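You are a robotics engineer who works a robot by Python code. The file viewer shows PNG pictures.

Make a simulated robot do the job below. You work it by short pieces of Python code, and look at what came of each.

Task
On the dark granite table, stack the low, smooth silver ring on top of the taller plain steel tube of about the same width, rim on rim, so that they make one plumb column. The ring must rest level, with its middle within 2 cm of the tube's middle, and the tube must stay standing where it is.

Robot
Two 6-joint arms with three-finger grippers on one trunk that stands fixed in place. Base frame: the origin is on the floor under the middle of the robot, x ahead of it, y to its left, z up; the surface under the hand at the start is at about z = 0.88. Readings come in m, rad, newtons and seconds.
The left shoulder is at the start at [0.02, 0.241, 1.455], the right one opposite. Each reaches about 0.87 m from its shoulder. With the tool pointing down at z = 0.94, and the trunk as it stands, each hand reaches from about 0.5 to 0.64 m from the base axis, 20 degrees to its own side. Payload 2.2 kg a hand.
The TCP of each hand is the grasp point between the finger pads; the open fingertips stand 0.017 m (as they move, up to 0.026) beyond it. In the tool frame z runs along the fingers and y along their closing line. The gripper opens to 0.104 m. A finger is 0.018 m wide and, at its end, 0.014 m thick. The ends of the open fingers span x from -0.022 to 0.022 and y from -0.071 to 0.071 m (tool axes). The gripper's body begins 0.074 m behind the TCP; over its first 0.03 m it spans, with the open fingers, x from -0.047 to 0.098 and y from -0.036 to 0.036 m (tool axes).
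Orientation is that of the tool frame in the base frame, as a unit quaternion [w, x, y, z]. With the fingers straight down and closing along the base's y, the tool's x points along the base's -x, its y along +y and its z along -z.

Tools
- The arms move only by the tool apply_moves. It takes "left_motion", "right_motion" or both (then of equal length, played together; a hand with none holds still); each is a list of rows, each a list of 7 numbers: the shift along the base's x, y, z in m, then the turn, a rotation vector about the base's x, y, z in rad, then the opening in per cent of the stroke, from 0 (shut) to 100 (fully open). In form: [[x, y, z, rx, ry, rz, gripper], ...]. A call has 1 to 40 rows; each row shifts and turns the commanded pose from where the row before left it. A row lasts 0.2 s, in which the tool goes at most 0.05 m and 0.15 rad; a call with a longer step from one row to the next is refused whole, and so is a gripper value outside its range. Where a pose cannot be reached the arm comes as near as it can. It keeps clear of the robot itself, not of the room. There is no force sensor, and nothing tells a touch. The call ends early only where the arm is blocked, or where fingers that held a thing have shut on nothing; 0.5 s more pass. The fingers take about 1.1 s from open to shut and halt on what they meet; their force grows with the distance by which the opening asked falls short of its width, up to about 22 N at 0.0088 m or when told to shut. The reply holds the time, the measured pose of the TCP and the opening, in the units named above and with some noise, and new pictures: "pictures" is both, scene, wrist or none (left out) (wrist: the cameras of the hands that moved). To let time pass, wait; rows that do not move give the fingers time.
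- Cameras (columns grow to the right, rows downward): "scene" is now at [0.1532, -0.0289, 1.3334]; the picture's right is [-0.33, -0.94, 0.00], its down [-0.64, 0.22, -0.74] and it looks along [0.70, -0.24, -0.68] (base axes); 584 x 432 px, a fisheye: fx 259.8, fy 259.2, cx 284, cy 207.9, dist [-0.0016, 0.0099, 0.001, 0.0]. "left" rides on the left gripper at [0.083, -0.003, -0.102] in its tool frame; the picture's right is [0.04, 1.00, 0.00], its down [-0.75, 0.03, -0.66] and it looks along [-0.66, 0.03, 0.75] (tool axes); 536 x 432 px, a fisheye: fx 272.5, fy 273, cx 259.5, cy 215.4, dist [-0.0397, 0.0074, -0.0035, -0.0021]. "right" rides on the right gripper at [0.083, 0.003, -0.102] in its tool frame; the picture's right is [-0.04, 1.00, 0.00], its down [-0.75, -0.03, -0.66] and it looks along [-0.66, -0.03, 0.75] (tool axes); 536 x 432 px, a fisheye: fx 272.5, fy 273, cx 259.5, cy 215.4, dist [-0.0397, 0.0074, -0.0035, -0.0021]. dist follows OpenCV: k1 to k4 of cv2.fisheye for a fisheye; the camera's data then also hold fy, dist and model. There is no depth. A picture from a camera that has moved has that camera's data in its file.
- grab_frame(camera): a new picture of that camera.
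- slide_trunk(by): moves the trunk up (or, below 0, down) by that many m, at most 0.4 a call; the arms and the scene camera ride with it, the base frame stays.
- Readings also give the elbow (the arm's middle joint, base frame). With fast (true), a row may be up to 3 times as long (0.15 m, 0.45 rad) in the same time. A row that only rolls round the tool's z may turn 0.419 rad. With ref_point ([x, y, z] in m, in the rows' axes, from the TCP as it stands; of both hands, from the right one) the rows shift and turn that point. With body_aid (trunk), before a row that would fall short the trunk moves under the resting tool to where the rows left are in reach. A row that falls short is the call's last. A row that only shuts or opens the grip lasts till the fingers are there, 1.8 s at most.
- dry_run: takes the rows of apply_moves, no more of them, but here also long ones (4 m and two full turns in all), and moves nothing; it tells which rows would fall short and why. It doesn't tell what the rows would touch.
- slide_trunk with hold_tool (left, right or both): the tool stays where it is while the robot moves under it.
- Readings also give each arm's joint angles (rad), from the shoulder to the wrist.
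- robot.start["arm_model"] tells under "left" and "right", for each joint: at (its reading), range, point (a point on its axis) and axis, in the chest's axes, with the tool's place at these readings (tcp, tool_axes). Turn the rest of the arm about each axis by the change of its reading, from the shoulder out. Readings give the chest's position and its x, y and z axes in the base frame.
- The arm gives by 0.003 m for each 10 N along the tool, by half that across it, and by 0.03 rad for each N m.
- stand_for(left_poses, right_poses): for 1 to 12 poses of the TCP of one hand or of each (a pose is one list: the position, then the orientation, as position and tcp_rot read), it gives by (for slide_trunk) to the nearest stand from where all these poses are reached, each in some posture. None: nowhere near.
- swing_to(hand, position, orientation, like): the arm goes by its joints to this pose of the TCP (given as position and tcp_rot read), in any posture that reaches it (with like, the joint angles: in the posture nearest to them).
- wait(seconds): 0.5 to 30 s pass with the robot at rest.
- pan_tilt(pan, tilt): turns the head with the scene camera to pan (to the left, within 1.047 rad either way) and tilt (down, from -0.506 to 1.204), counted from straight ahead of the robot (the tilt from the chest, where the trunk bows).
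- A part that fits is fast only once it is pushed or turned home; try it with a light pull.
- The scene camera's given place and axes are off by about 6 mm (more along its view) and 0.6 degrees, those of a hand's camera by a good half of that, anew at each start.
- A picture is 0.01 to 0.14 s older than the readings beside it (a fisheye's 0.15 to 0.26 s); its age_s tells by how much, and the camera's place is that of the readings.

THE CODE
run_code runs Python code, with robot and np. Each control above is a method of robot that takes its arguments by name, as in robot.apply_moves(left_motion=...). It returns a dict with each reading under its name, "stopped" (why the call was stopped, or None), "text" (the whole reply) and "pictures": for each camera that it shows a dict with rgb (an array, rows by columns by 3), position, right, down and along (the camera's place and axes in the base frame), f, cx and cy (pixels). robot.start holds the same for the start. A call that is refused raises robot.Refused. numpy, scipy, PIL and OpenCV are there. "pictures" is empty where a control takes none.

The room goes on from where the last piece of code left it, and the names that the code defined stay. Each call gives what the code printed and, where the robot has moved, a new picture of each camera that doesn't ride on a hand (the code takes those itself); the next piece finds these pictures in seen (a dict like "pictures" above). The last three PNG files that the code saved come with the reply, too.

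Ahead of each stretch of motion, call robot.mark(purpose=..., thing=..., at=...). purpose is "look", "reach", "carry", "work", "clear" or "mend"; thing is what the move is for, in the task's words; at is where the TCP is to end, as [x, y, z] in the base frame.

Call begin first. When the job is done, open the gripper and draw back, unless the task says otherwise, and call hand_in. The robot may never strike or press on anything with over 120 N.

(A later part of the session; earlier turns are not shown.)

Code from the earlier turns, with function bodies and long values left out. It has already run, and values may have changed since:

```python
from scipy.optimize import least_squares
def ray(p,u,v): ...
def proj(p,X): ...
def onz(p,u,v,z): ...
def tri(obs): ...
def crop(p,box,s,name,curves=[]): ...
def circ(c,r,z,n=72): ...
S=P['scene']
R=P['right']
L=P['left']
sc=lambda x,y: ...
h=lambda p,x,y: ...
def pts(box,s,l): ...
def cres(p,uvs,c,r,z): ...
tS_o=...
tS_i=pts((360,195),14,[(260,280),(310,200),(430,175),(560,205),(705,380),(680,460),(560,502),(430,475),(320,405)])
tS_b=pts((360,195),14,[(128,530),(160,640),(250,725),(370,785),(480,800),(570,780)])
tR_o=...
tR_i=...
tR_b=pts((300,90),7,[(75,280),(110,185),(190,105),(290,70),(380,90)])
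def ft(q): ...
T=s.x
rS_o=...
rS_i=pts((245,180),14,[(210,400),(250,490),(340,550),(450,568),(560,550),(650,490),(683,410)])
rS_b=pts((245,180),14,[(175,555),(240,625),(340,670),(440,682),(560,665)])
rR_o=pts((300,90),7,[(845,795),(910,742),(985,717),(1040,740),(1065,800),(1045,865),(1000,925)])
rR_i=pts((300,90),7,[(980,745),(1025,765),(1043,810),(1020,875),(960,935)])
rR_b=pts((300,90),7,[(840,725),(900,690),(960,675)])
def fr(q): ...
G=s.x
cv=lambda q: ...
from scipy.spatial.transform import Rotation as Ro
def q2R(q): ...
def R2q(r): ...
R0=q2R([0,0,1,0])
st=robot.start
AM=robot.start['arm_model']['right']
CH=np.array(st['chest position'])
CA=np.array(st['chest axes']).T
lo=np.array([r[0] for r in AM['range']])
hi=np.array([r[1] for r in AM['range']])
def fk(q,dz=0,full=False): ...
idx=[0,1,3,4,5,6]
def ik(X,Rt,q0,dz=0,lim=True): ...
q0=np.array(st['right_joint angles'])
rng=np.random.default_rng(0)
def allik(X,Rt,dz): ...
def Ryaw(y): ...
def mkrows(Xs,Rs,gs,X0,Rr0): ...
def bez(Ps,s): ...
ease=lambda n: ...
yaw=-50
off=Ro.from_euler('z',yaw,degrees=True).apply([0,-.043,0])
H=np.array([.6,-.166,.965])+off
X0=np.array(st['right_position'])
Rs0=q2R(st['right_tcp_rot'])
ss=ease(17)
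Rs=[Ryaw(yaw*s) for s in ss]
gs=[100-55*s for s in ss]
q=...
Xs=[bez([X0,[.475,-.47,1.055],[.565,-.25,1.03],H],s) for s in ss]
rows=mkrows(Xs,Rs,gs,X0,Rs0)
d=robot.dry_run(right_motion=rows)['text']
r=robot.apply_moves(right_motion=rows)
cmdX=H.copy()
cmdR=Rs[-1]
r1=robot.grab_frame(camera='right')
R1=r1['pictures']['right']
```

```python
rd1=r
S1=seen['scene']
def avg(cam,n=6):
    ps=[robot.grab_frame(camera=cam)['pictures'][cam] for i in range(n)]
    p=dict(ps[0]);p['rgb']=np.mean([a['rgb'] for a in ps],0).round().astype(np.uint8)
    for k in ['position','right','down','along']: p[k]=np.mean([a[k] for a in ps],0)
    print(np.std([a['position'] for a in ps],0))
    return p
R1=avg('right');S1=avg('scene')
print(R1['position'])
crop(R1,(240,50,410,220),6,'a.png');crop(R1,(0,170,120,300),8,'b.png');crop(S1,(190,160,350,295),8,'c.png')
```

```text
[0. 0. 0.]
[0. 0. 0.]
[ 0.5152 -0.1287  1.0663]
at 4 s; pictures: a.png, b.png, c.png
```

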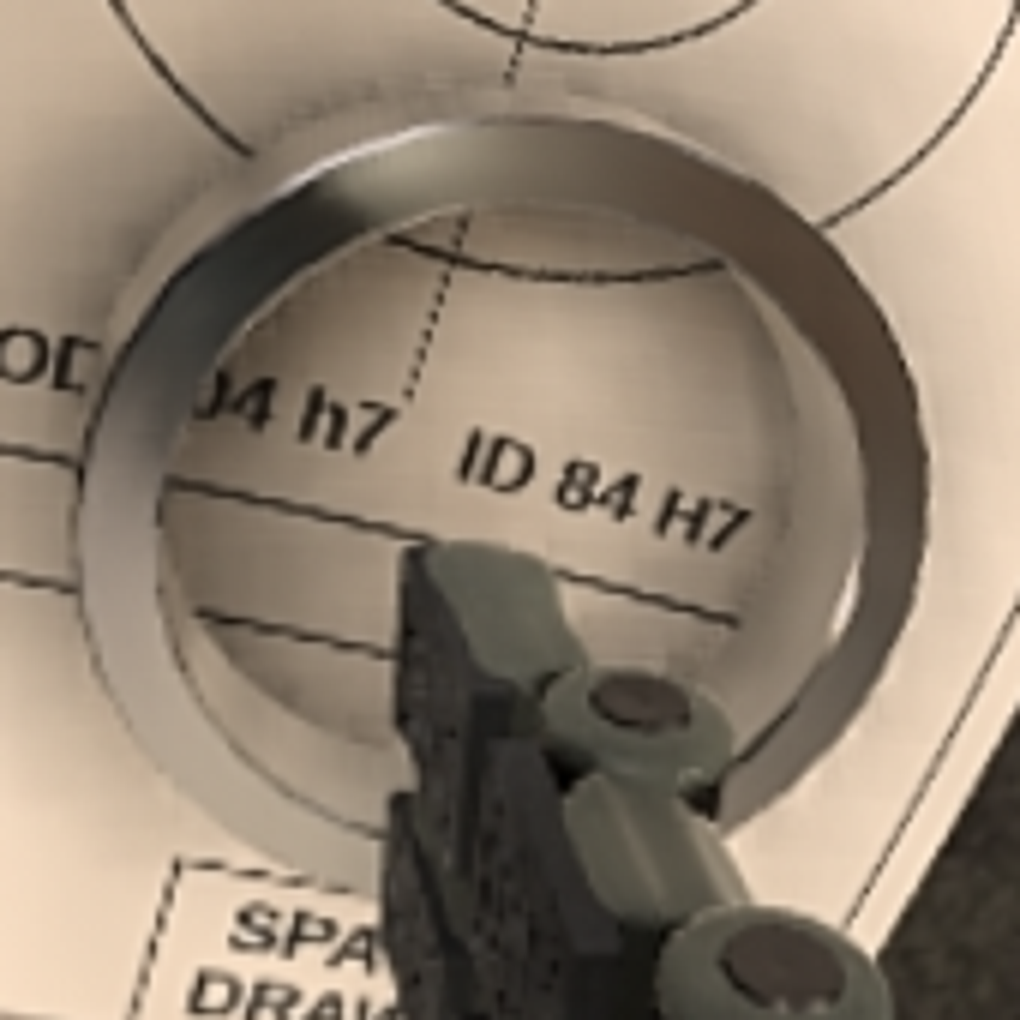

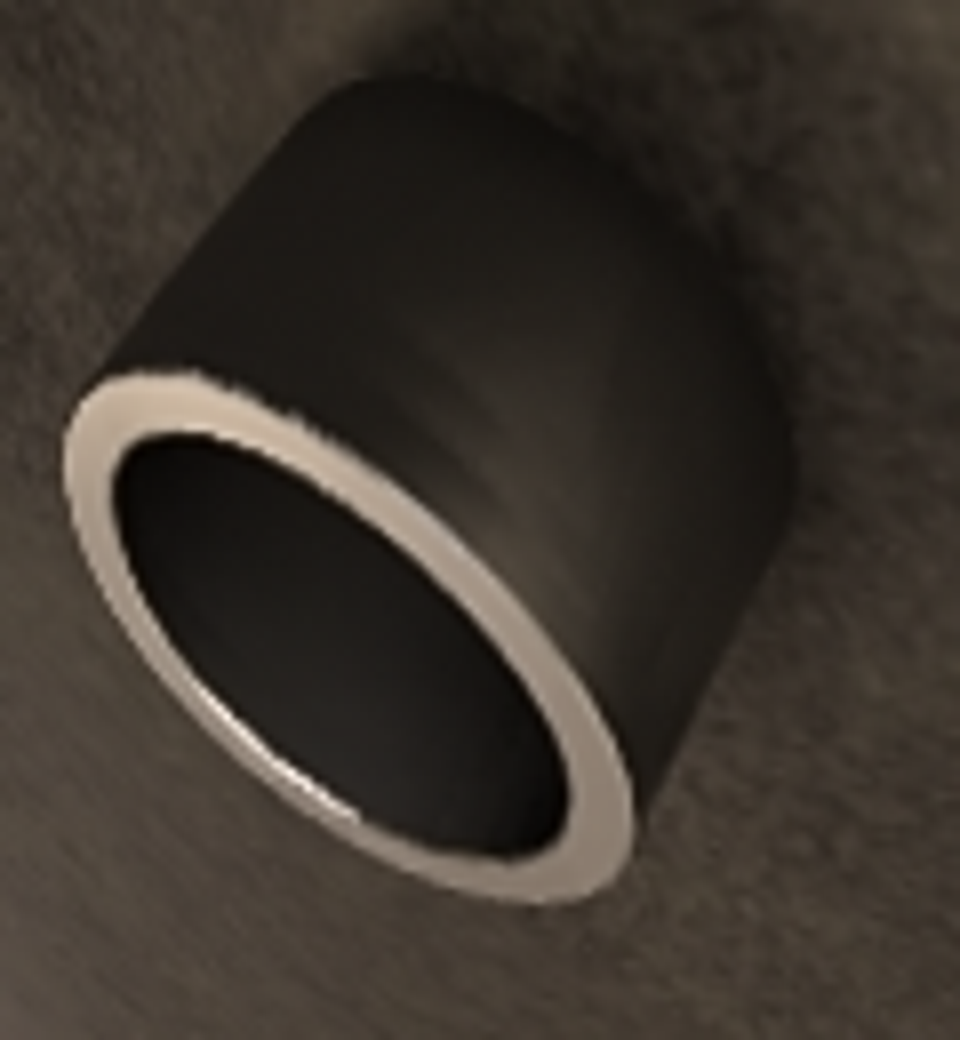

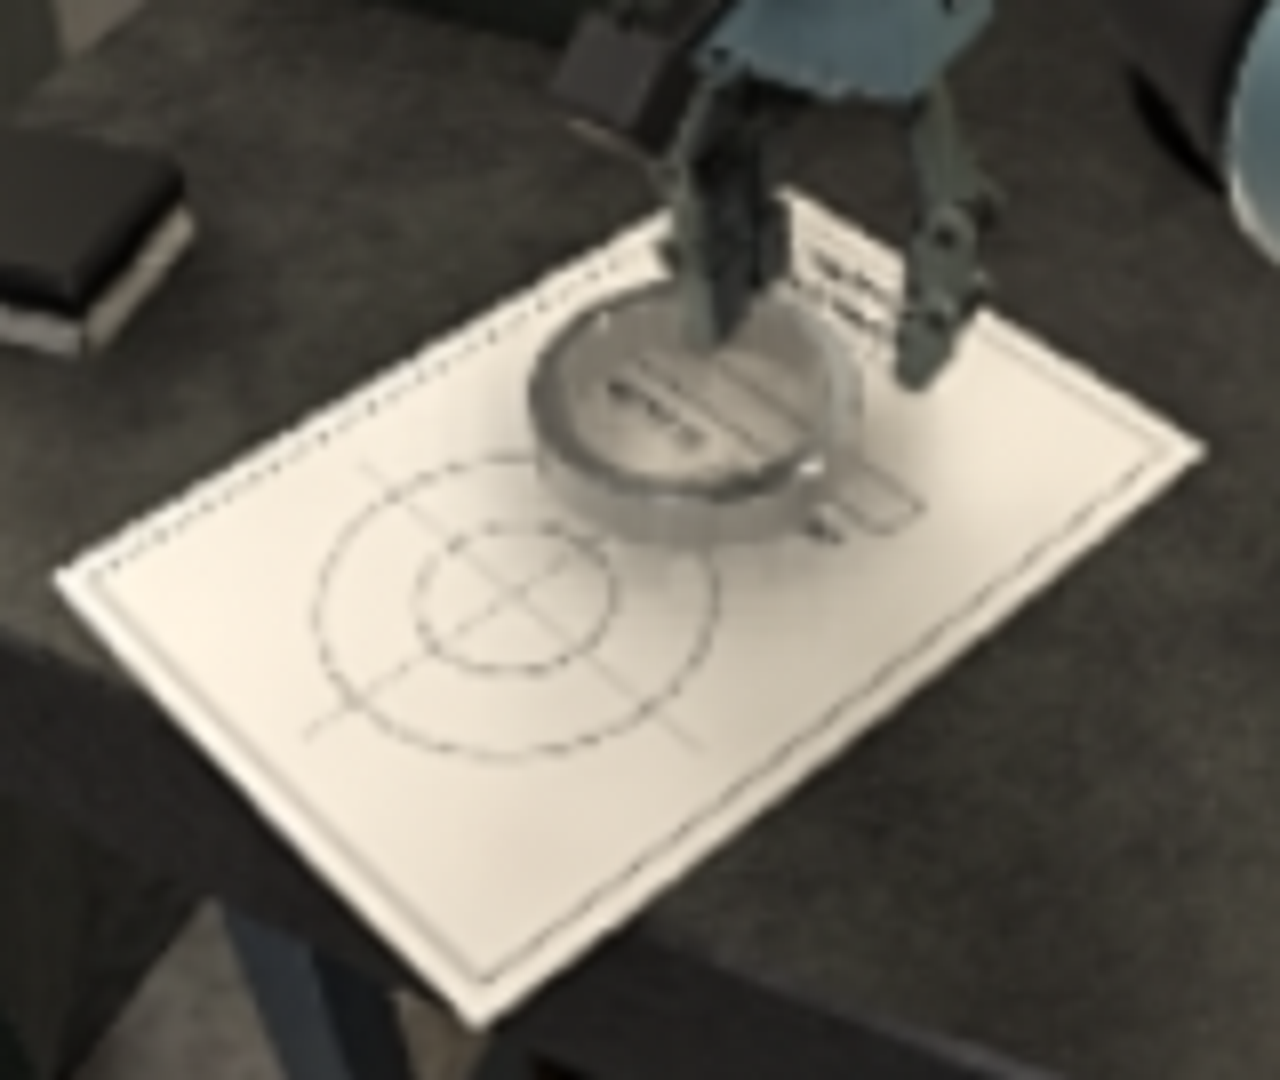

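```python
rR1_o=pts((240,50),6,[(78,520),(100,390),(165,280),(270,195),(400,132),(530,116),(650,137),(760,185),(850,270),(910,380),(930,490),(915,630),(860,745),(780,810),(100,670),(180,790),(280,865)])
rR1_i=pts((240,50),6,[(160,520),(180,430),(235,335),(310,265),(420,218),(520,205),(640,220),(740,272),(810,350),(855,450),(863,540),(835,650),(770,740),(185,660),(240,750),(320,810)])
rR1_bi=pts((240,50),6,[(765,330),(795,430),(790,530),(745,630),(210,630),(280,705),(360,745)])
tR1_o=pts((0,170),8,[(63,460),(85,395),(150,370),(250,397),(360,465),(470,560),(570,675),(625,780),(632,850),(590,897),(530,905),(430,880),(300,810),(180,705),(95,570)])
tR1_i=pts((0,170),8,[(112,490),(135,445),(190,432),(280,462),(390,540),(490,645),(555,750),(567,810),(540,852),(480,860),(130,570)])
tR1_b=pts((0,170),8,[(360,82),(420,75),(510,100),(600,150),(700,250),(770,360),(795,450)])
c8=lambda x,y:pts((190,160),8,[(x,y)])[0]
h2=lambda x,y:(x/2-.5,y/2-.5)
c7=lambda x,y:pts((300,90),7,[(x,y)])[0]
l8=lambda x,y:pts((0,160),8,[(x,y)])[0]
PT=[ {'S':c8(478,1032),'R':h2(983,272),'L':h2(9,160)},
     {'S':c8(50,577),'R':h2(975,412),'L':l8(745,428)},
     {'S':c8(783,183),'L':l8(135,792),'R1':h2(0,0)},
     {'S':c8(1210,450),'R1':h2(324,428)},
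     {'S':c8(518,596),'R':c7(1116,688),'R1':h2(677,39),'L':l8(98,172)},
     {'S':c8(925,508),'R1':h2(441,285)},
     {'S':c8(882,535),'R1':h2(448,243)}]
del PT[2]['R1']
CAM={'S':(S,'s'),'R':(R,'r'),'L':(L,'l'),'R1':(R1,'r')}
def adj(p,d):
    M=np.stack([p['right'],p['down'],p['along']],1);q=dict(p)
    q['position']=p['position']+M@d[:3];M2=M@Ro.from_rotvec(d[3:]).as_matrix()
    q['right'],q['down'],q['along']=M2.T;return q
def cres(p,uvs,c,r,z):
    o=[]
    for u in uvs:
        f=lambda a,b:np.linalg.norm(onz(p,a,b,z)[:2]-c)-r
        f0=f(*u);g=np.hypot(f(u[0]+.3,u[1])-f0,f(u[0],u[1]+.3)-f0)/.3
        o.append(f0/g)
    return o
OBS=[('S','t','o','t',tS_o),('S','t','i','t',tS_i),('S','t','o','b',tS_b),('R','t','o','t',tR_o),('R','t','i','t',tR_i),('R','t','o','b',tR_b),('R1','t','o','t',tR1_o),('R1','t','i','t',tR1_i),('R1','t','o','b',tR1_b),
('S','g','o','t',rS_o),('S','g','i','t',rS_i),('S','g','o','b',rS_b),('R','g','o','t',rR_o),('R','g','i','t',rR_i),('R','g','o','b',rR_b),('R1','g','o','t',rR1_o),('R1','g','i','t',rR1_i),('R1','g','i','b',rR1_bi)]
def unpack(v):
    D={'s':v[0:6],'r':v[6:12],'l':v[12:18]};return D,v[18],{'t':v[19:24],'g':v[24:29]},v[29:].reshape(-1,2)
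def BA(v):
    D,zt,O,Q=unpack(v);C={k:adj(p,D[c]) for k,(p,c) in CAM.items()};res=[]
    for cam,o,io,tb,uv in OBS:
        q=O[o];res+=list(np.array(cres(C[cam],uv,q[:2],q[2] if io=='o' else q[3],q[4] if tb=='t' else zt))/(.6 if tb=='t' else 1.2))
    for pt,q in zip(PT,Q):
        for k,uv in pt.items(): res+=list((proj(C[k],np.r_[q,zt])[0]-uv)/.5)
    res+=list(D['s']/[.004,.004,.007,.008,.008,.008])+list(D['r']/[.002,.002,.004,.004,.004,.004])+list(D['l']/[.002,.002,.004,.004,.004,.004])
    return np.array(res)
v0=np.r_[np.zeros(18),.878,T[:5],G[:5],np.concatenate([onz(S,*p['S'],.878)[:2] for p in PT])]
s=least_squares(BA,v0,x_scale=1e-3,loss='soft_l1',max_nfev=25);V=s.x
D,zt,O,Q=unpack(V);sd=np.sqrt(np.diag(np.linalg.inv(s.jac.T@s.jac)))
print(D,zt,O,Q,np.sqrt(np.mean(s.fun**2)),sd[:29],sep='\n')
print(np.linalg.norm(Q[0]-Q[1]),np.linalg.norm(Q[1]-Q[2]),np.linalg.norm(Q[2]-Q[3]),np.linalg.norm(Q[3]-Q[0]))
T=np.r_[O['t'],zt];G=np.r_[O['g'],zt]
def tool(rd,P): return np.array(rd['right_position'])+q2R(rd['right_tcp_rot']).apply(P)
w=rd1['right_gripper_width']/2
tips=tool(rd1,[[x,w,.026] for x in np.linspace(-.022,.022,12)]+[[x,-w,.026] for x in np.linspace(-.009,.009,6)])
crop(adj(R1,D['r']),(130,50,410,260),4,'a.png',cv(G)+[(tips,'lime')]);crop(adj(S1,D['s']),(240,160,330,240),10,'b.png',cv(G)+[(tips,'lime')]);crop(adj(R1,D['r']),(0,170,120,300),8,'c.png',cv(T))
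```

```text
{'s': array([ 0.0001,  0.0046, -0.0021, -0.0002, -0.0001,  0.0031]), 'r': array([-0.0004,  0.001 ,  0.0031, -0.0009, -0.0001,  0.0017]), 'l': array([-0.0013,  0.0002, -0.0009,  0.0018, -0.0029, -0.0002])}
0.8766350509184986
{'t': array([ 0.4384, -0.3953,  0.0495,  0.0392,  0.9356]), 'g': array([ 0.6014, -0.1652,  0.0518,  0.0423,  0.8975])}
[[ 0.4154 -0.0456]
 [ 0.6051  0.0425]
 [ 0.732  -0.2344]
 [ 0.5402 -0.3158]
 [ 0.5529 -0.0937]
 [ 0.547  -0.2203]
 [ 0.5395 -0.2042]]
0.8426990335994934
[0.003  0.0035 0.0037 0.0053 0.0045 0.0029 0.0013 0.0017 0.0026 0.0027 0.002  0.0023 0.0023 0.0017 0.0028 0.004  0.0048 0.0034 0.0025 0.0014 0.0011
 0.0002 0.0002 0.0024 0.0013 0.0013 0.0004 0.0003 0.0025]
0.20910693558632207 0.30460404821479653 0.20829608823161846 0.29761593873352604
at 4 s; pictures: a.png, b.png, c.png
```

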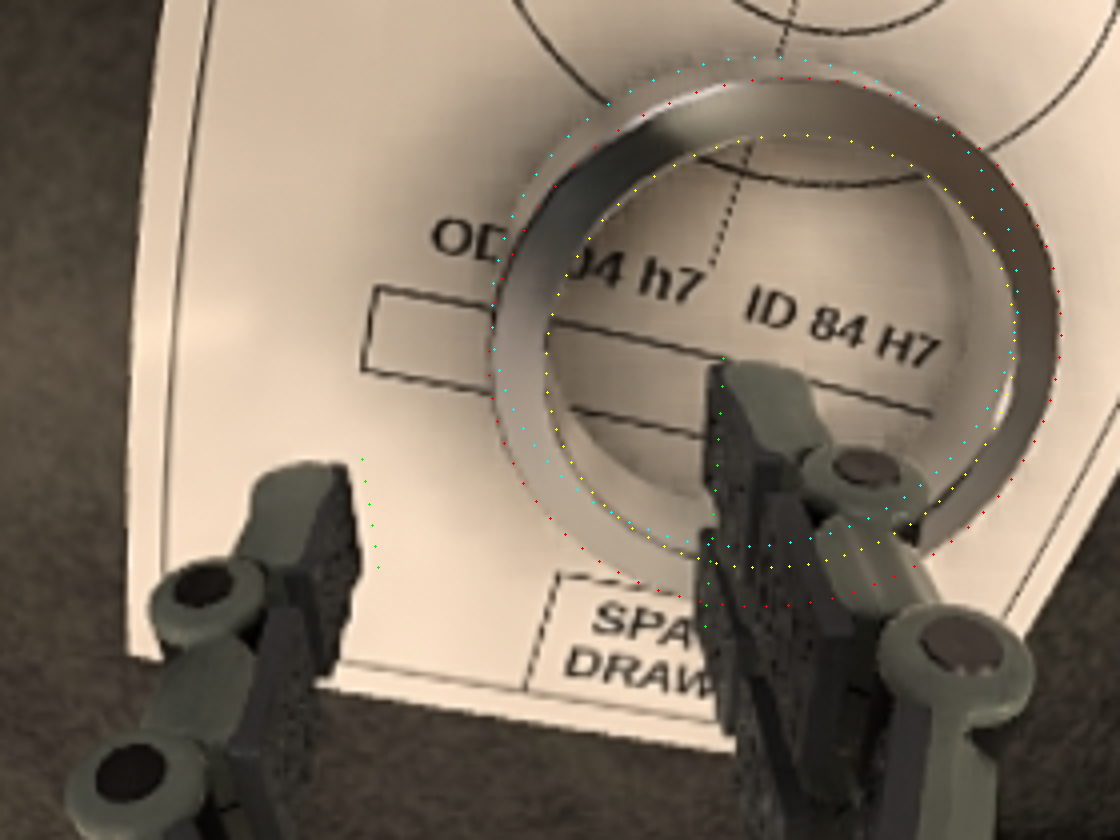

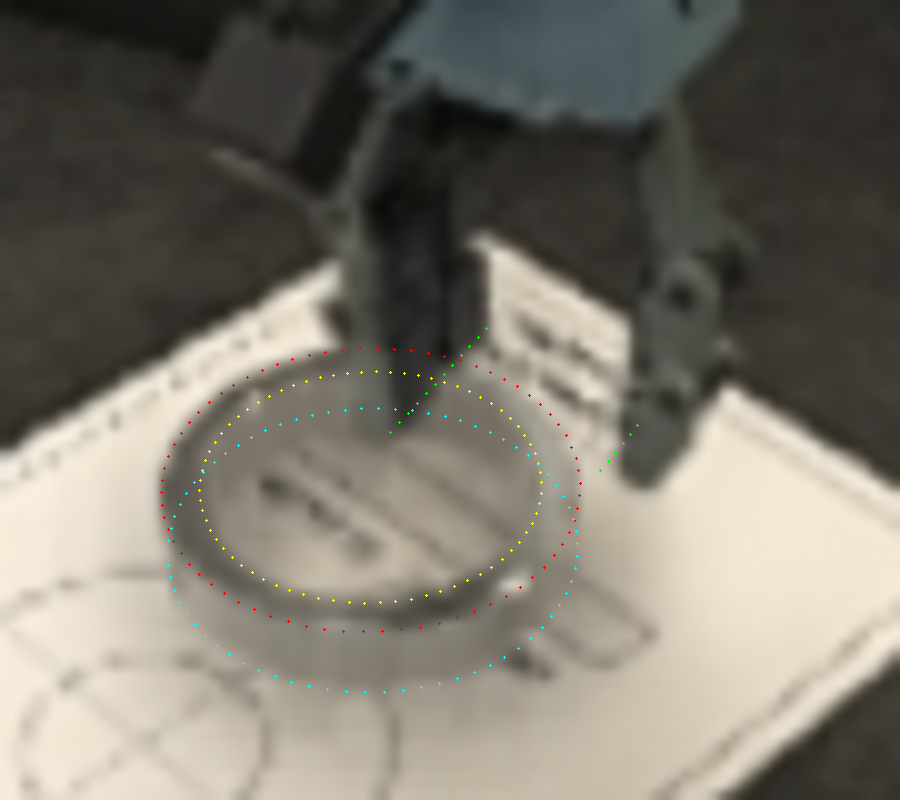

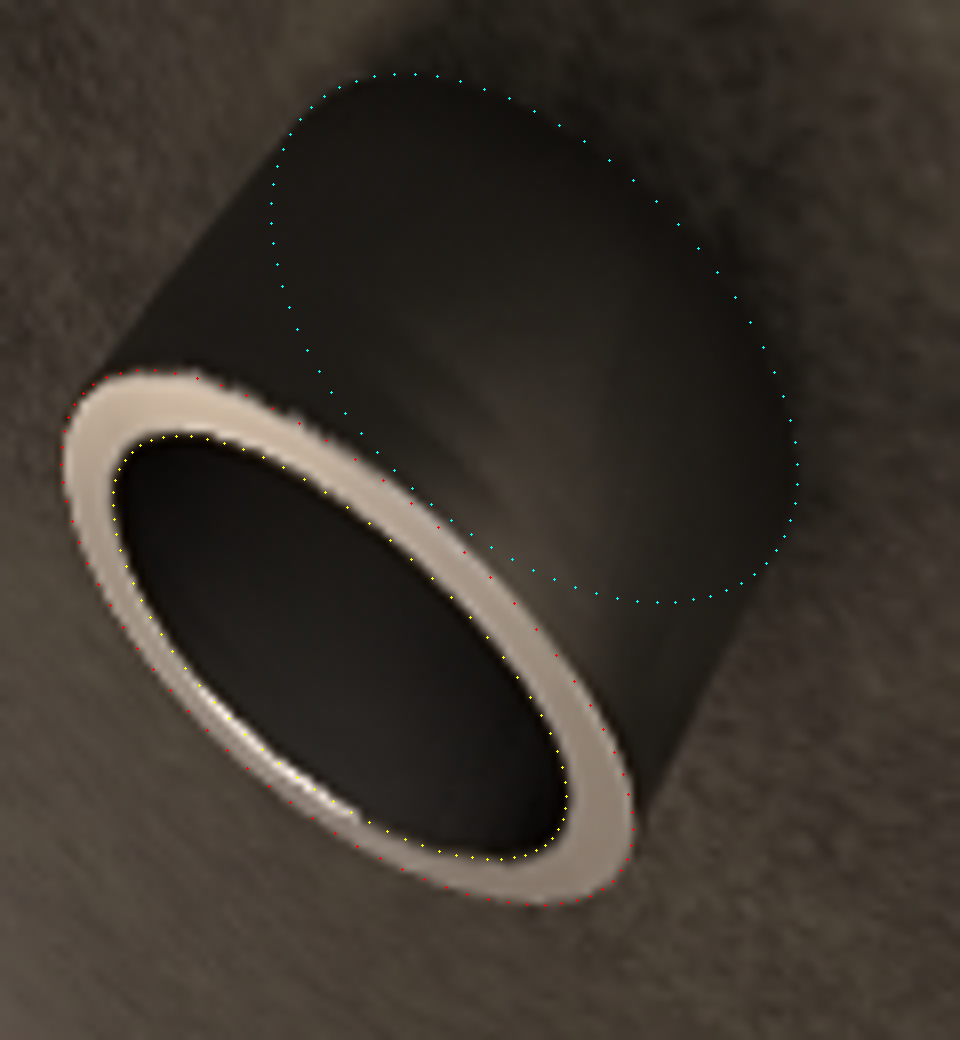

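```python
def go(Xs,Rs,gs,**k):
    global cmdX,cmdR
    rows=mkrows(Xs,Rs,gs,cmdX,cmdR);r=robot.apply_moves(right_motion=rows,**k)
    cmdX=np.array(Xs[-1]);cmdR=Rs[-1]
    print(r['stopped'],r['time_s'],r['right_position'],r['right_tcp_rot'],r['right_gripper_width'],r['right_joint angles'],'cmd',cmdX);return r
tg=cmdX+[.0009,.0012,0];tg[2]=.9052
robot.mark(purpose='reach',thing='low smooth silver ring',at=list(map(float,tg)))
ss=ease(6);a=cmdX.copy()
rd2=go([a+(tg-a)*s for s in ss],[cmdR]*6,[45-10*s for s in ss])
R2=avg('right');S2=avg('scene')
w=rd2['right_gripper_width']/2
tips=tool(rd2,[[x,w,.026] for x in np.linspace(-.022,.022,12)]+[[x,-w,.026] for x in np.linspace(-.009,.009,6)])
crop(adj(R2,D['r']),(150,50,480,330),4,'a.png',cv(G)+[(tips,'lime'),(circ(G[:2],G[3],G[5]),'blue')]);crop(adj(S2,D['s']),(240,170,330,250),10,'b.png',cv(G)+[(tips,'lime')])
```

```text
None 5.8 [0.5674, -0.1921, 0.9062] [0.002, 0.422, 0.907, 0.001] 0.0369 [0.689, -0.082, 0.0, 0.684, -0.068, -1.37, 0.939] cmd [ 0.568  -0.1924  0.9052]
[0. 0. 0.]
[0. 0. 0.]
at 6 s; pictures: scene, a.png, b.png
```

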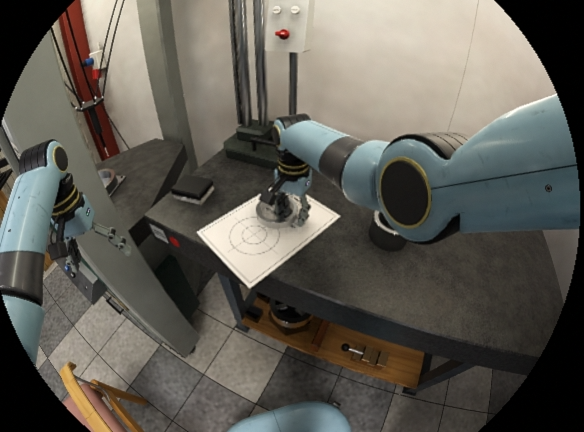

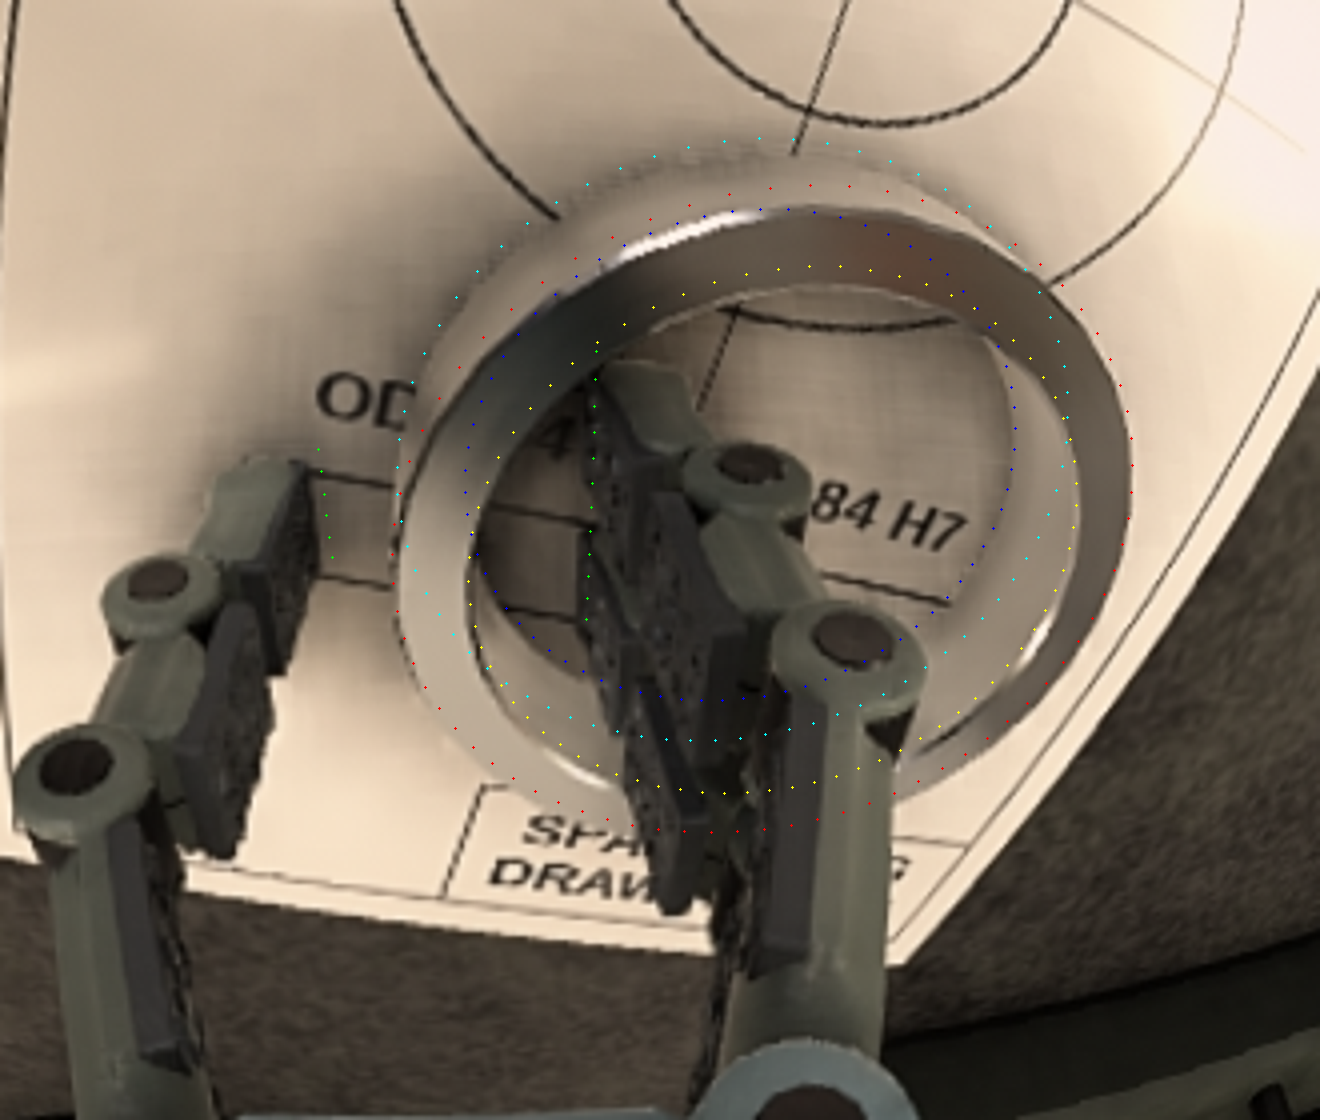

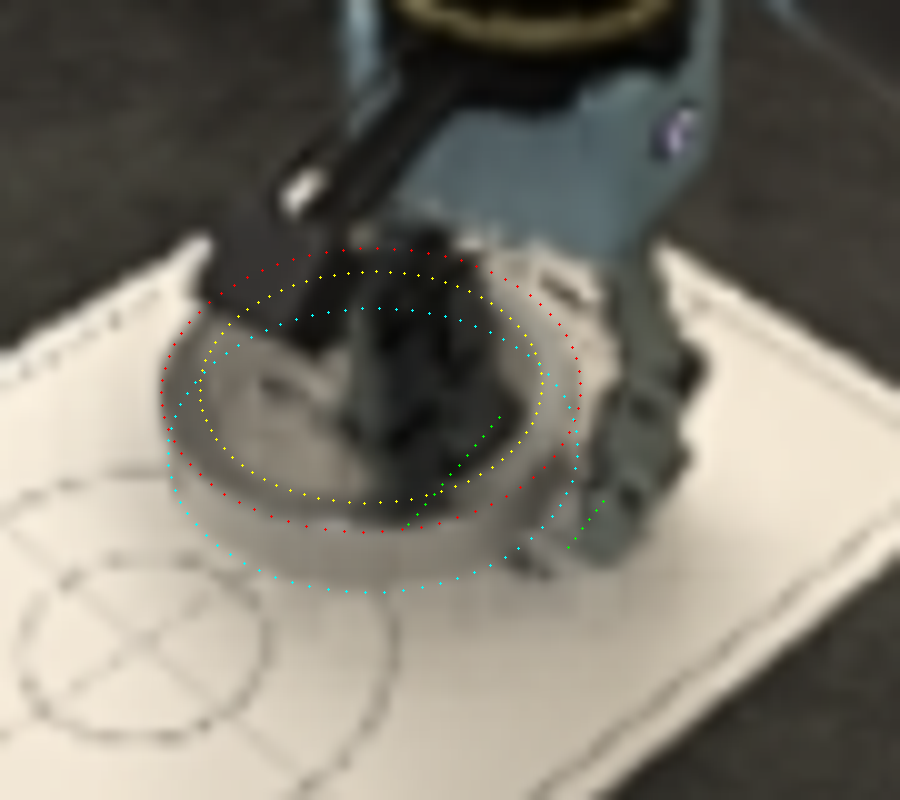

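```python
def camtool(p,rd):
    Ri=q2R(rd['right_tcp_rot']).inv();return Ri.apply(p['position']-rd['right_position']),Ri.apply(p['right']),Ri.apply(p['down']),Ri.apply(p['along'])
for p,rd in [(R,st),(R1,rd1),(R2,rd2)]: print(camtool(p,rd))
ct=camtool(R,st)
def intool(p):
    q=dict(p);q['position']=np.array([.083,.003,-.102]);q['right'],q['down'],q['along']=ct[1:];return adj(q,D['r'])
def tcp_from_cam(p):
    M=np.stack([p['right'],p['down'],p['along']],1)@np.linalg.inv(np.stack(ct[1:],1));return p['position']-M@[.083,.003,-.102],Ro.from_matrix(M)
for p in [R,R1,R2]: x,rr=tcp_from_cam(p);print(x,np.array(R2q(rr)))
rR2_o=pts((150,50),4,[(400,540),(425,445),(480,362),(560,295),(660,240),(760,210),(850,205),(950,230),(1040,285),(1105,365),(1132,470),(1118,575),(1070,670),(990,750),(400,630),(440,715)])
rR2_i=pts((150,50),4,[(470,560),(490,480),(540,405),(660,330),(740,297),(830,285),(920,298),(1000,340),(1055,405),(1080,490),(1070,580),(1030,665),(970,722),(475,640),(510,710)])
def fit_tool(p,o,i,free=False,x0=[0,.043,.008]):
    c=intool(p)
    def f(v):
        n=np.array([v[3],v[4],1.]) if free else np.array([0,0,1.]);n/=np.linalg.norm(n);res=[]
        for uv,rad in [(o,.0518),(i,.0422)]:
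            for u in uv:
                d=ray(c,*u);X=c['position']+d*((v[:3]-c['position'])@n)/(d@n);res.append(np.linalg.norm(X-v[:3])-rad)
        return np.array(res)*1000
    s=least_squares(f,list(x0)+([0,0] if free else []));return s.x,np.sqrt(np.mean(s.fun**2))
print(fit_tool(R2,rR2_o,rR2_i),fit_tool(R2,rR2_o,rR2_i,True))
print(fit_tool(R1,rR1_o,rR1_i),fit_tool(R1,rR1_o,rR1_i,True))
```

```text
(array([ 0.0844,  0.0023, -0.1009]), array([-0.0419,  0.9991,  0.0006]), array([-0.7546, -0.0312, -0.6555]), array([-0.6548, -0.0279,  0.7552]))
(array([ 0.0838,  0.0006, -0.1011]), array([-0.0416,  0.9991, -0.0018]), array([-0.7544, -0.0327, -0.6556]), array([-0.6551, -0.0259,  0.755 ]))
(array([ 0.0837,  0.0019, -0.1025]), array([-0.0439,  0.999 ,  0.0027]), array([-0.7532, -0.0313, -0.657 ]), array([-0.6562, -0.0309,  0.7539]))
[ 0.3551 -0.5185  1.1661] [-0.    -0.001  1.    -0.   ]
[ 0.5662 -0.1942  0.9642] [-0.0003  0.4229  0.9062  0.    ]
[ 0.5659 -0.1927  0.9069] [ 0.0024  0.4228  0.9062 -0.0004]
(array([-0.0034,  0.045 ,  0.008 ]), np.float64(0.5134449516248444)) (array([-0.0036,  0.0449,  0.0084,  0.007 ,  0.015 ]), np.float64(0.48626899322523726))
(array([-0.0002,  0.0457,  0.0657]), np.float64(0.60829930659119)) (array([-0.0008,  0.0456,  0.0677, -0.0319,  0.0471]), np.float64(0.33004643753487545))
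at 6 s; pictures: none, as the robot has not moved
```

```python
tg=cmdX+cmdR.apply([-.0025,.0018,.001])
robot.mark(purpose='reach',thing='low smooth silver ring',at=list(map(float,tg)))
rd3=go([tg,tg],[cmdR]*2,[28,0])
R3=avg('right');print(tcp_from_cam(R3)[0])
def ringcv(v,h=.021):
    n=np.array([v[3],v[4],1.]) if len(v)>3 else np.array([0,0,1.]);n/=np.linalg.norm(n)
    e1=np.cross([0,1,0],n);e1/=np.linalg.norm(e1);e2=np.cross(n,e1);a=np.linspace(0,2*np.pi,90,endpoint=False)[:,None]
    c=lambda r,z:np.array(v[:3])+r*(np.cos(a)*e1+np.sin(a)*e2)+z*n
    return [(c(.0518,0),'red'),(c(.0422,0),'yellow'),(c(.0518,h),'cyan'),(c(.0422,h),'blue')]
crop(intool(R3),(150,50,480,330),4,'a.png',ringcv([0,.043,.007]))
```

```text
None 6.6 [0.5701, -0.1919, 0.9047] [0.001, 0.423, 0.906, 0.0] 0.0169 [0.716, -0.08, 0.0, 0.637, -0.063, -1.353, 0.941] cmd [ 0.5709 -0.1932  0.9042]
[0. 0. 0.]
[ 0.5694 -0.1925  0.9059]
at 7 s; pictures: scene, a.png
```

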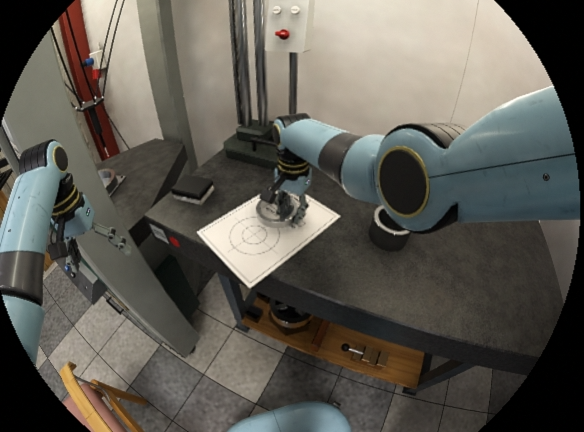

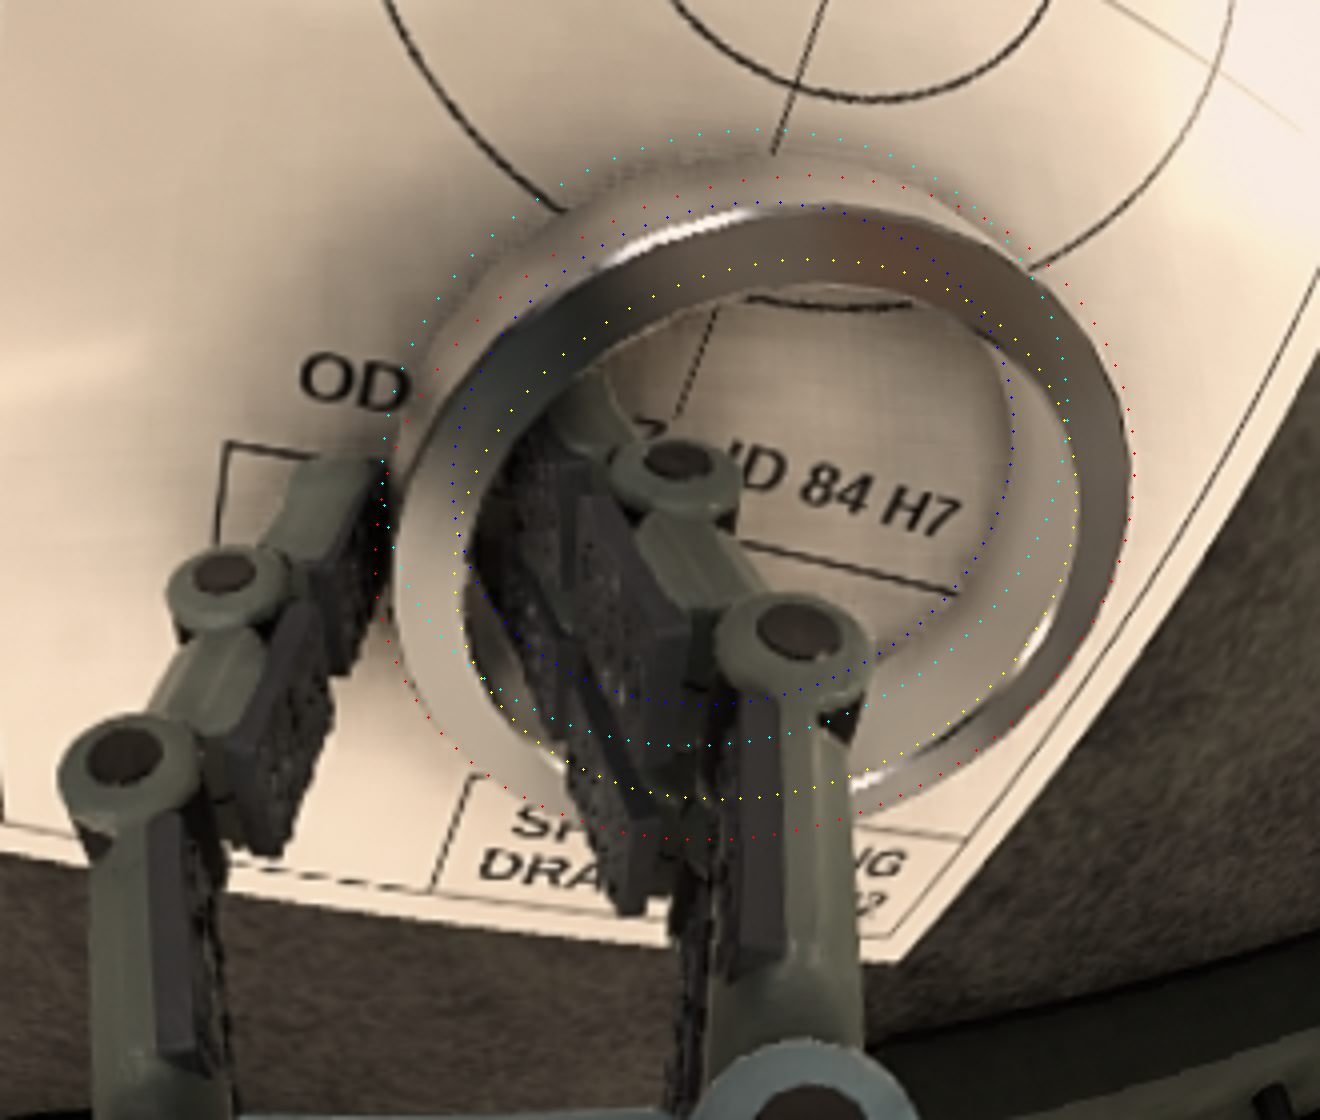

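```python
robot.mark(purpose='carry',thing='low smooth silver ring',at=[0.41,-0.428,0.964])
a=cmdX.copy();tg=a+[-.005,-.008,.06];ss=ease(6)
rd4=go([bez([a,a+[0,0,.04],tg],s) for s in ss],[cmdR]*6,[0]*6)
R4=avg('right');S4=avg('scene');L4=avg('left');print(tcp_from_cam(R4)[0])
crop(intool(R4),(150,50,480,330),4,'a.png',ringcv([-.003,.044,.007]))
crop(S4,(240,150,340,240),9,'b.png');crop(L4,(0,170,100,300),7,'c.png')
```

```text
stopped in row 6 (right hand): the held thing left the tool; the commanded pose is now the measured one 8.5 [0.5649, -0.2005, 0.9634] [0.001, 0.423, 0.906, -0.001] 0.0 [0.634, -0.075, 0.0, 0.969, -0.063, -1.599, 0.916] cmd [ 0.5659 -0.2012  0.9642]
[0. 0. 0.]
[0. 0. 0.]
[0. 0. 0.]
[ 0.5651 -0.2009  0.965 ]
at 8 s; pictures: scene, a.png, b.png, c.png
```

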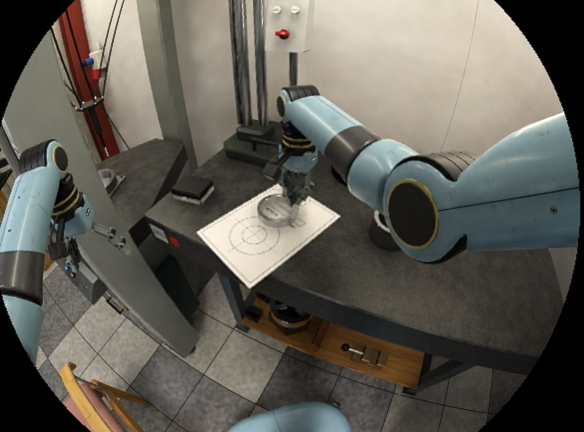

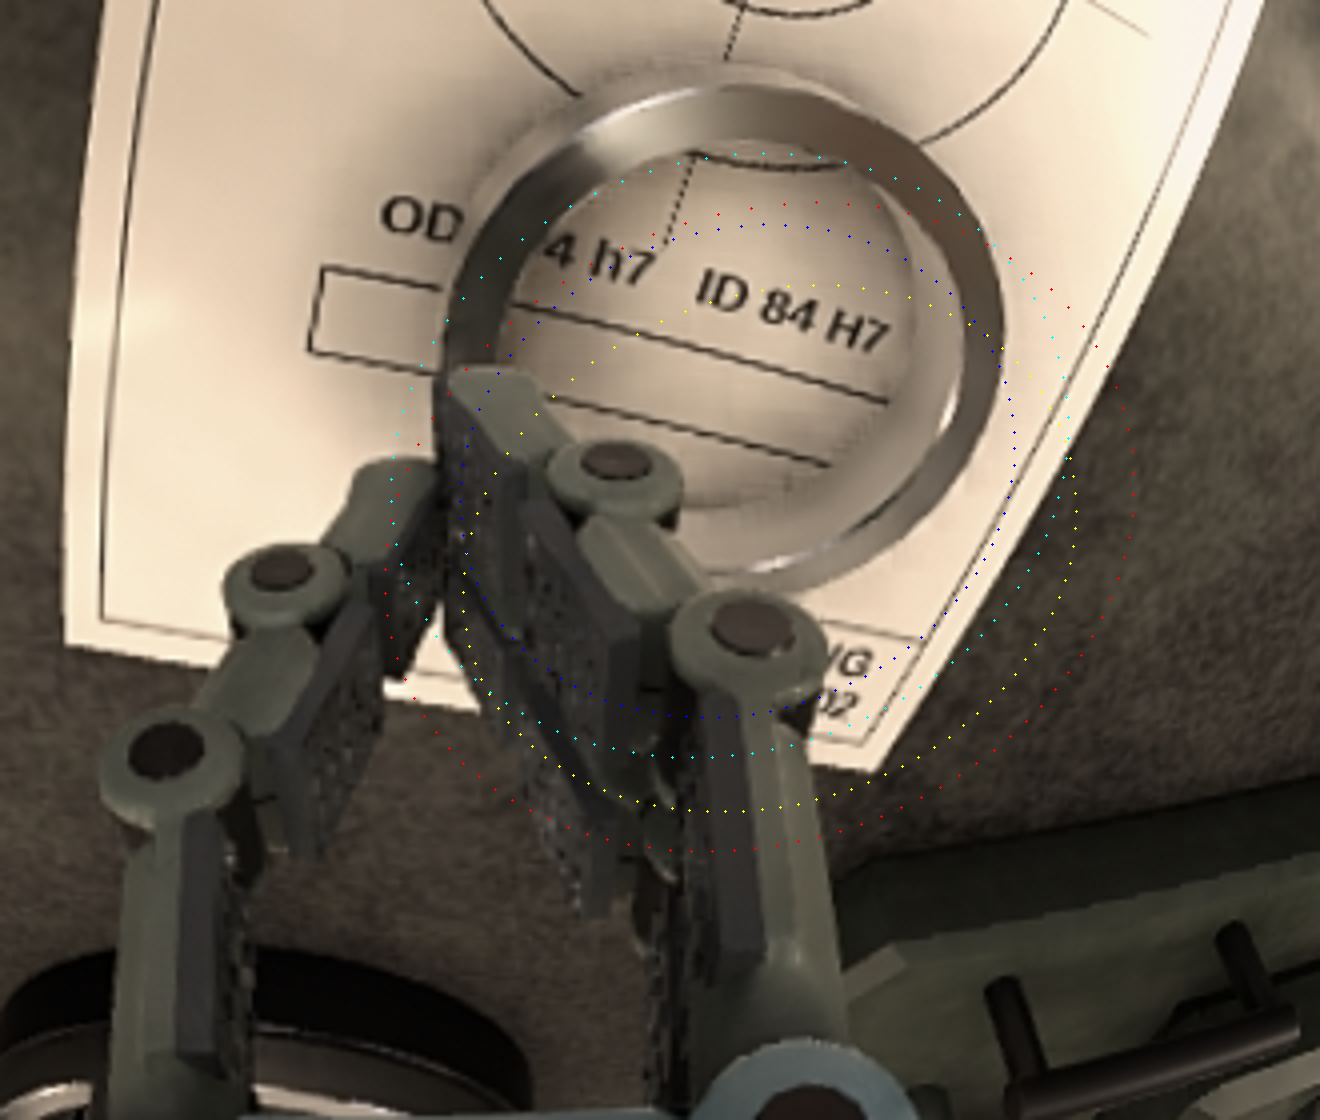

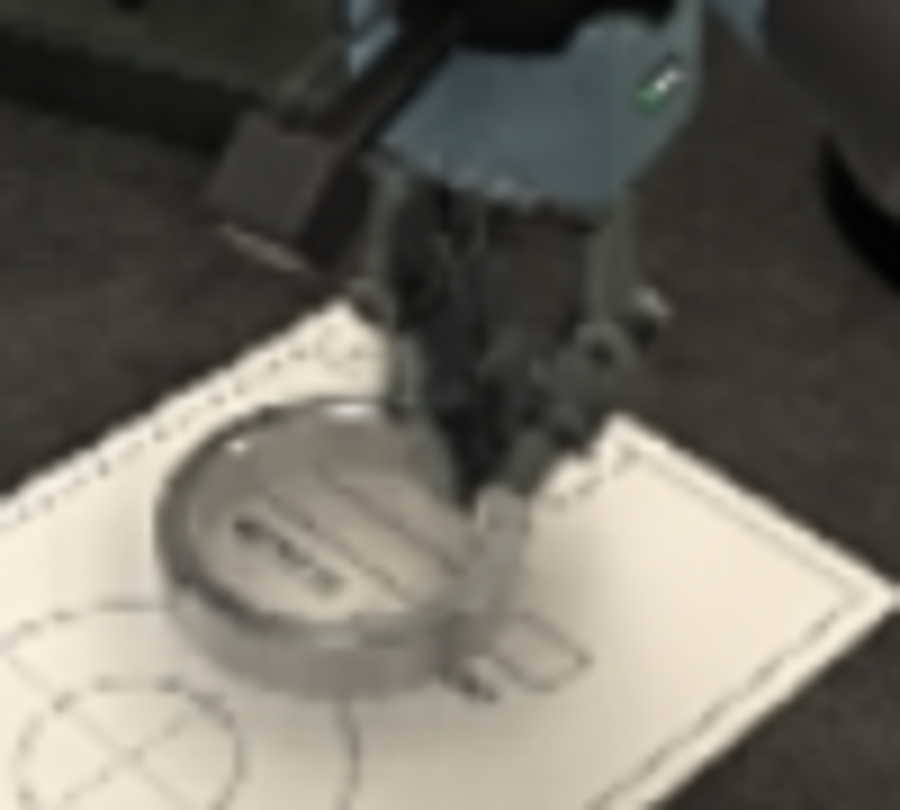

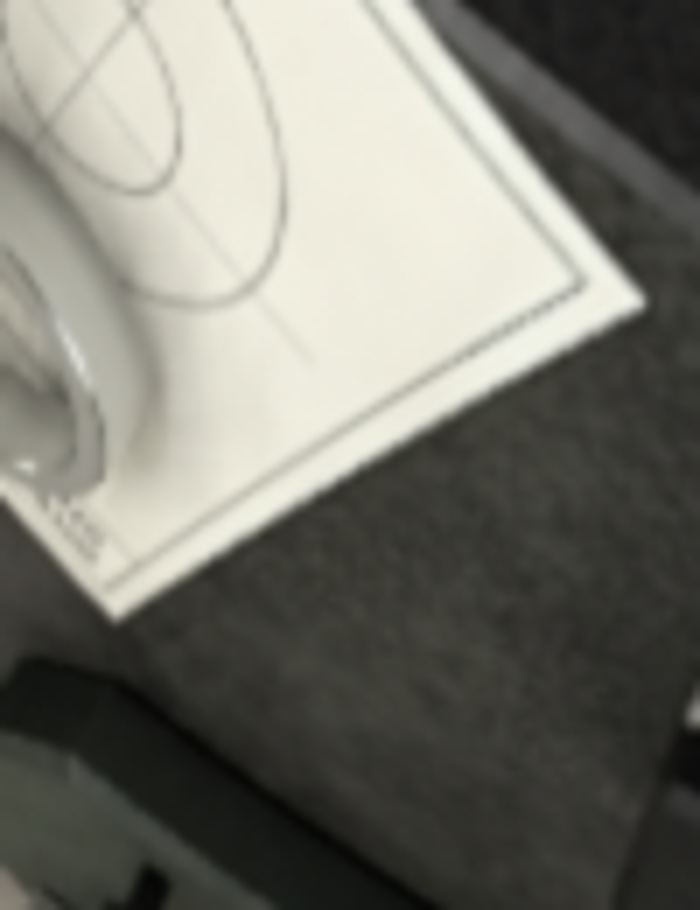

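```python
c4=lambda l:pts((150,50),4,l)
rR3_o=c4([(394,560),(415,455),(470,368),(550,298),(650,240),(750,209),(840,204),(940,228),(1030,275),(1100,360),(1130,470),(1116,575),(1068,675),(985,755)])
rR3_i=c4([(464,580),(482,485),(535,408),(655,328),(735,296),(825,283),(915,296),(995,338),(1052,403),(1078,490),(1068,580),(1028,665),(965,725),(470,650),(505,715)])
rR4_o=c4([(445,340),(470,245),(530,170),(610,115),(690,88),(770,86),(850,105),(920,147),(975,220),(1003,320),(995,410),(955,495),(890,555)])
rR4_i=c4([(498,340),(520,260),(570,200),(640,158),(740,139),(830,152),(900,192),(950,265),(965,350),(945,440),(895,505),(840,543)])
f3=fit_tool(R3,rR3_o,rR3_i);f4=fit_tool(R4,rR4_o,rR4_i);f2=fit_tool(R2,rR2_o,rR2_i);print(f2,f3,f4,fit_tool(R3,rR3_o,rR3_i,True),sep='\n')
for p,f,ft_ in [(R2,f2,[(888,942),(808,108)]),(R3,f3,[(888,934),(793,84),(228,442)]),(R4,f4,[(860,745),(744,6),(321,267)])]:
    print([np.round((onz(intool(p),*u,f[0][2]+.021)-f[0])[:2],4) for u in c4(ft_)])
def bright(p,g=.6):
    q=dict(p);q['rgb']=(255*(p['rgb']/255.)**g).astype(np.uint8);return q
crop(bright(R3),(185,120,345,280),7,'a.png');crop(bright(R4),(185,120,345,280),7,'b.png');crop(bright(S),(455,70,565,170),10,'c.png')
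```

```text
(array([-0.0034,  0.045 ,  0.008 ]), np.float64(0.5134449516248444))
(array([-0.0031,  0.0442,  0.0072]), np.float64(0.46725859704324624))
(array([-0.0003,  0.0503,  0.0637]), np.float64(0.6929733548697445))
(array([-0.0032,  0.0442,  0.0074, -0.0008,  0.004 ]), np.float64(0.4649736074309667))
[array([-0.1172,  0.0512]), array([0.0583, 0.001 ])]
[array([-0.1129,  0.0504]), array([ 0.0611, -0.0005]), array([ 0.0128, -0.0736])]
[array([-0.1126,  0.0518]), array([0.0621, 0.002 ]), array([ 0.0141, -0.0719])]
at 8 s; pictures: a.png, b.png, c.png
```

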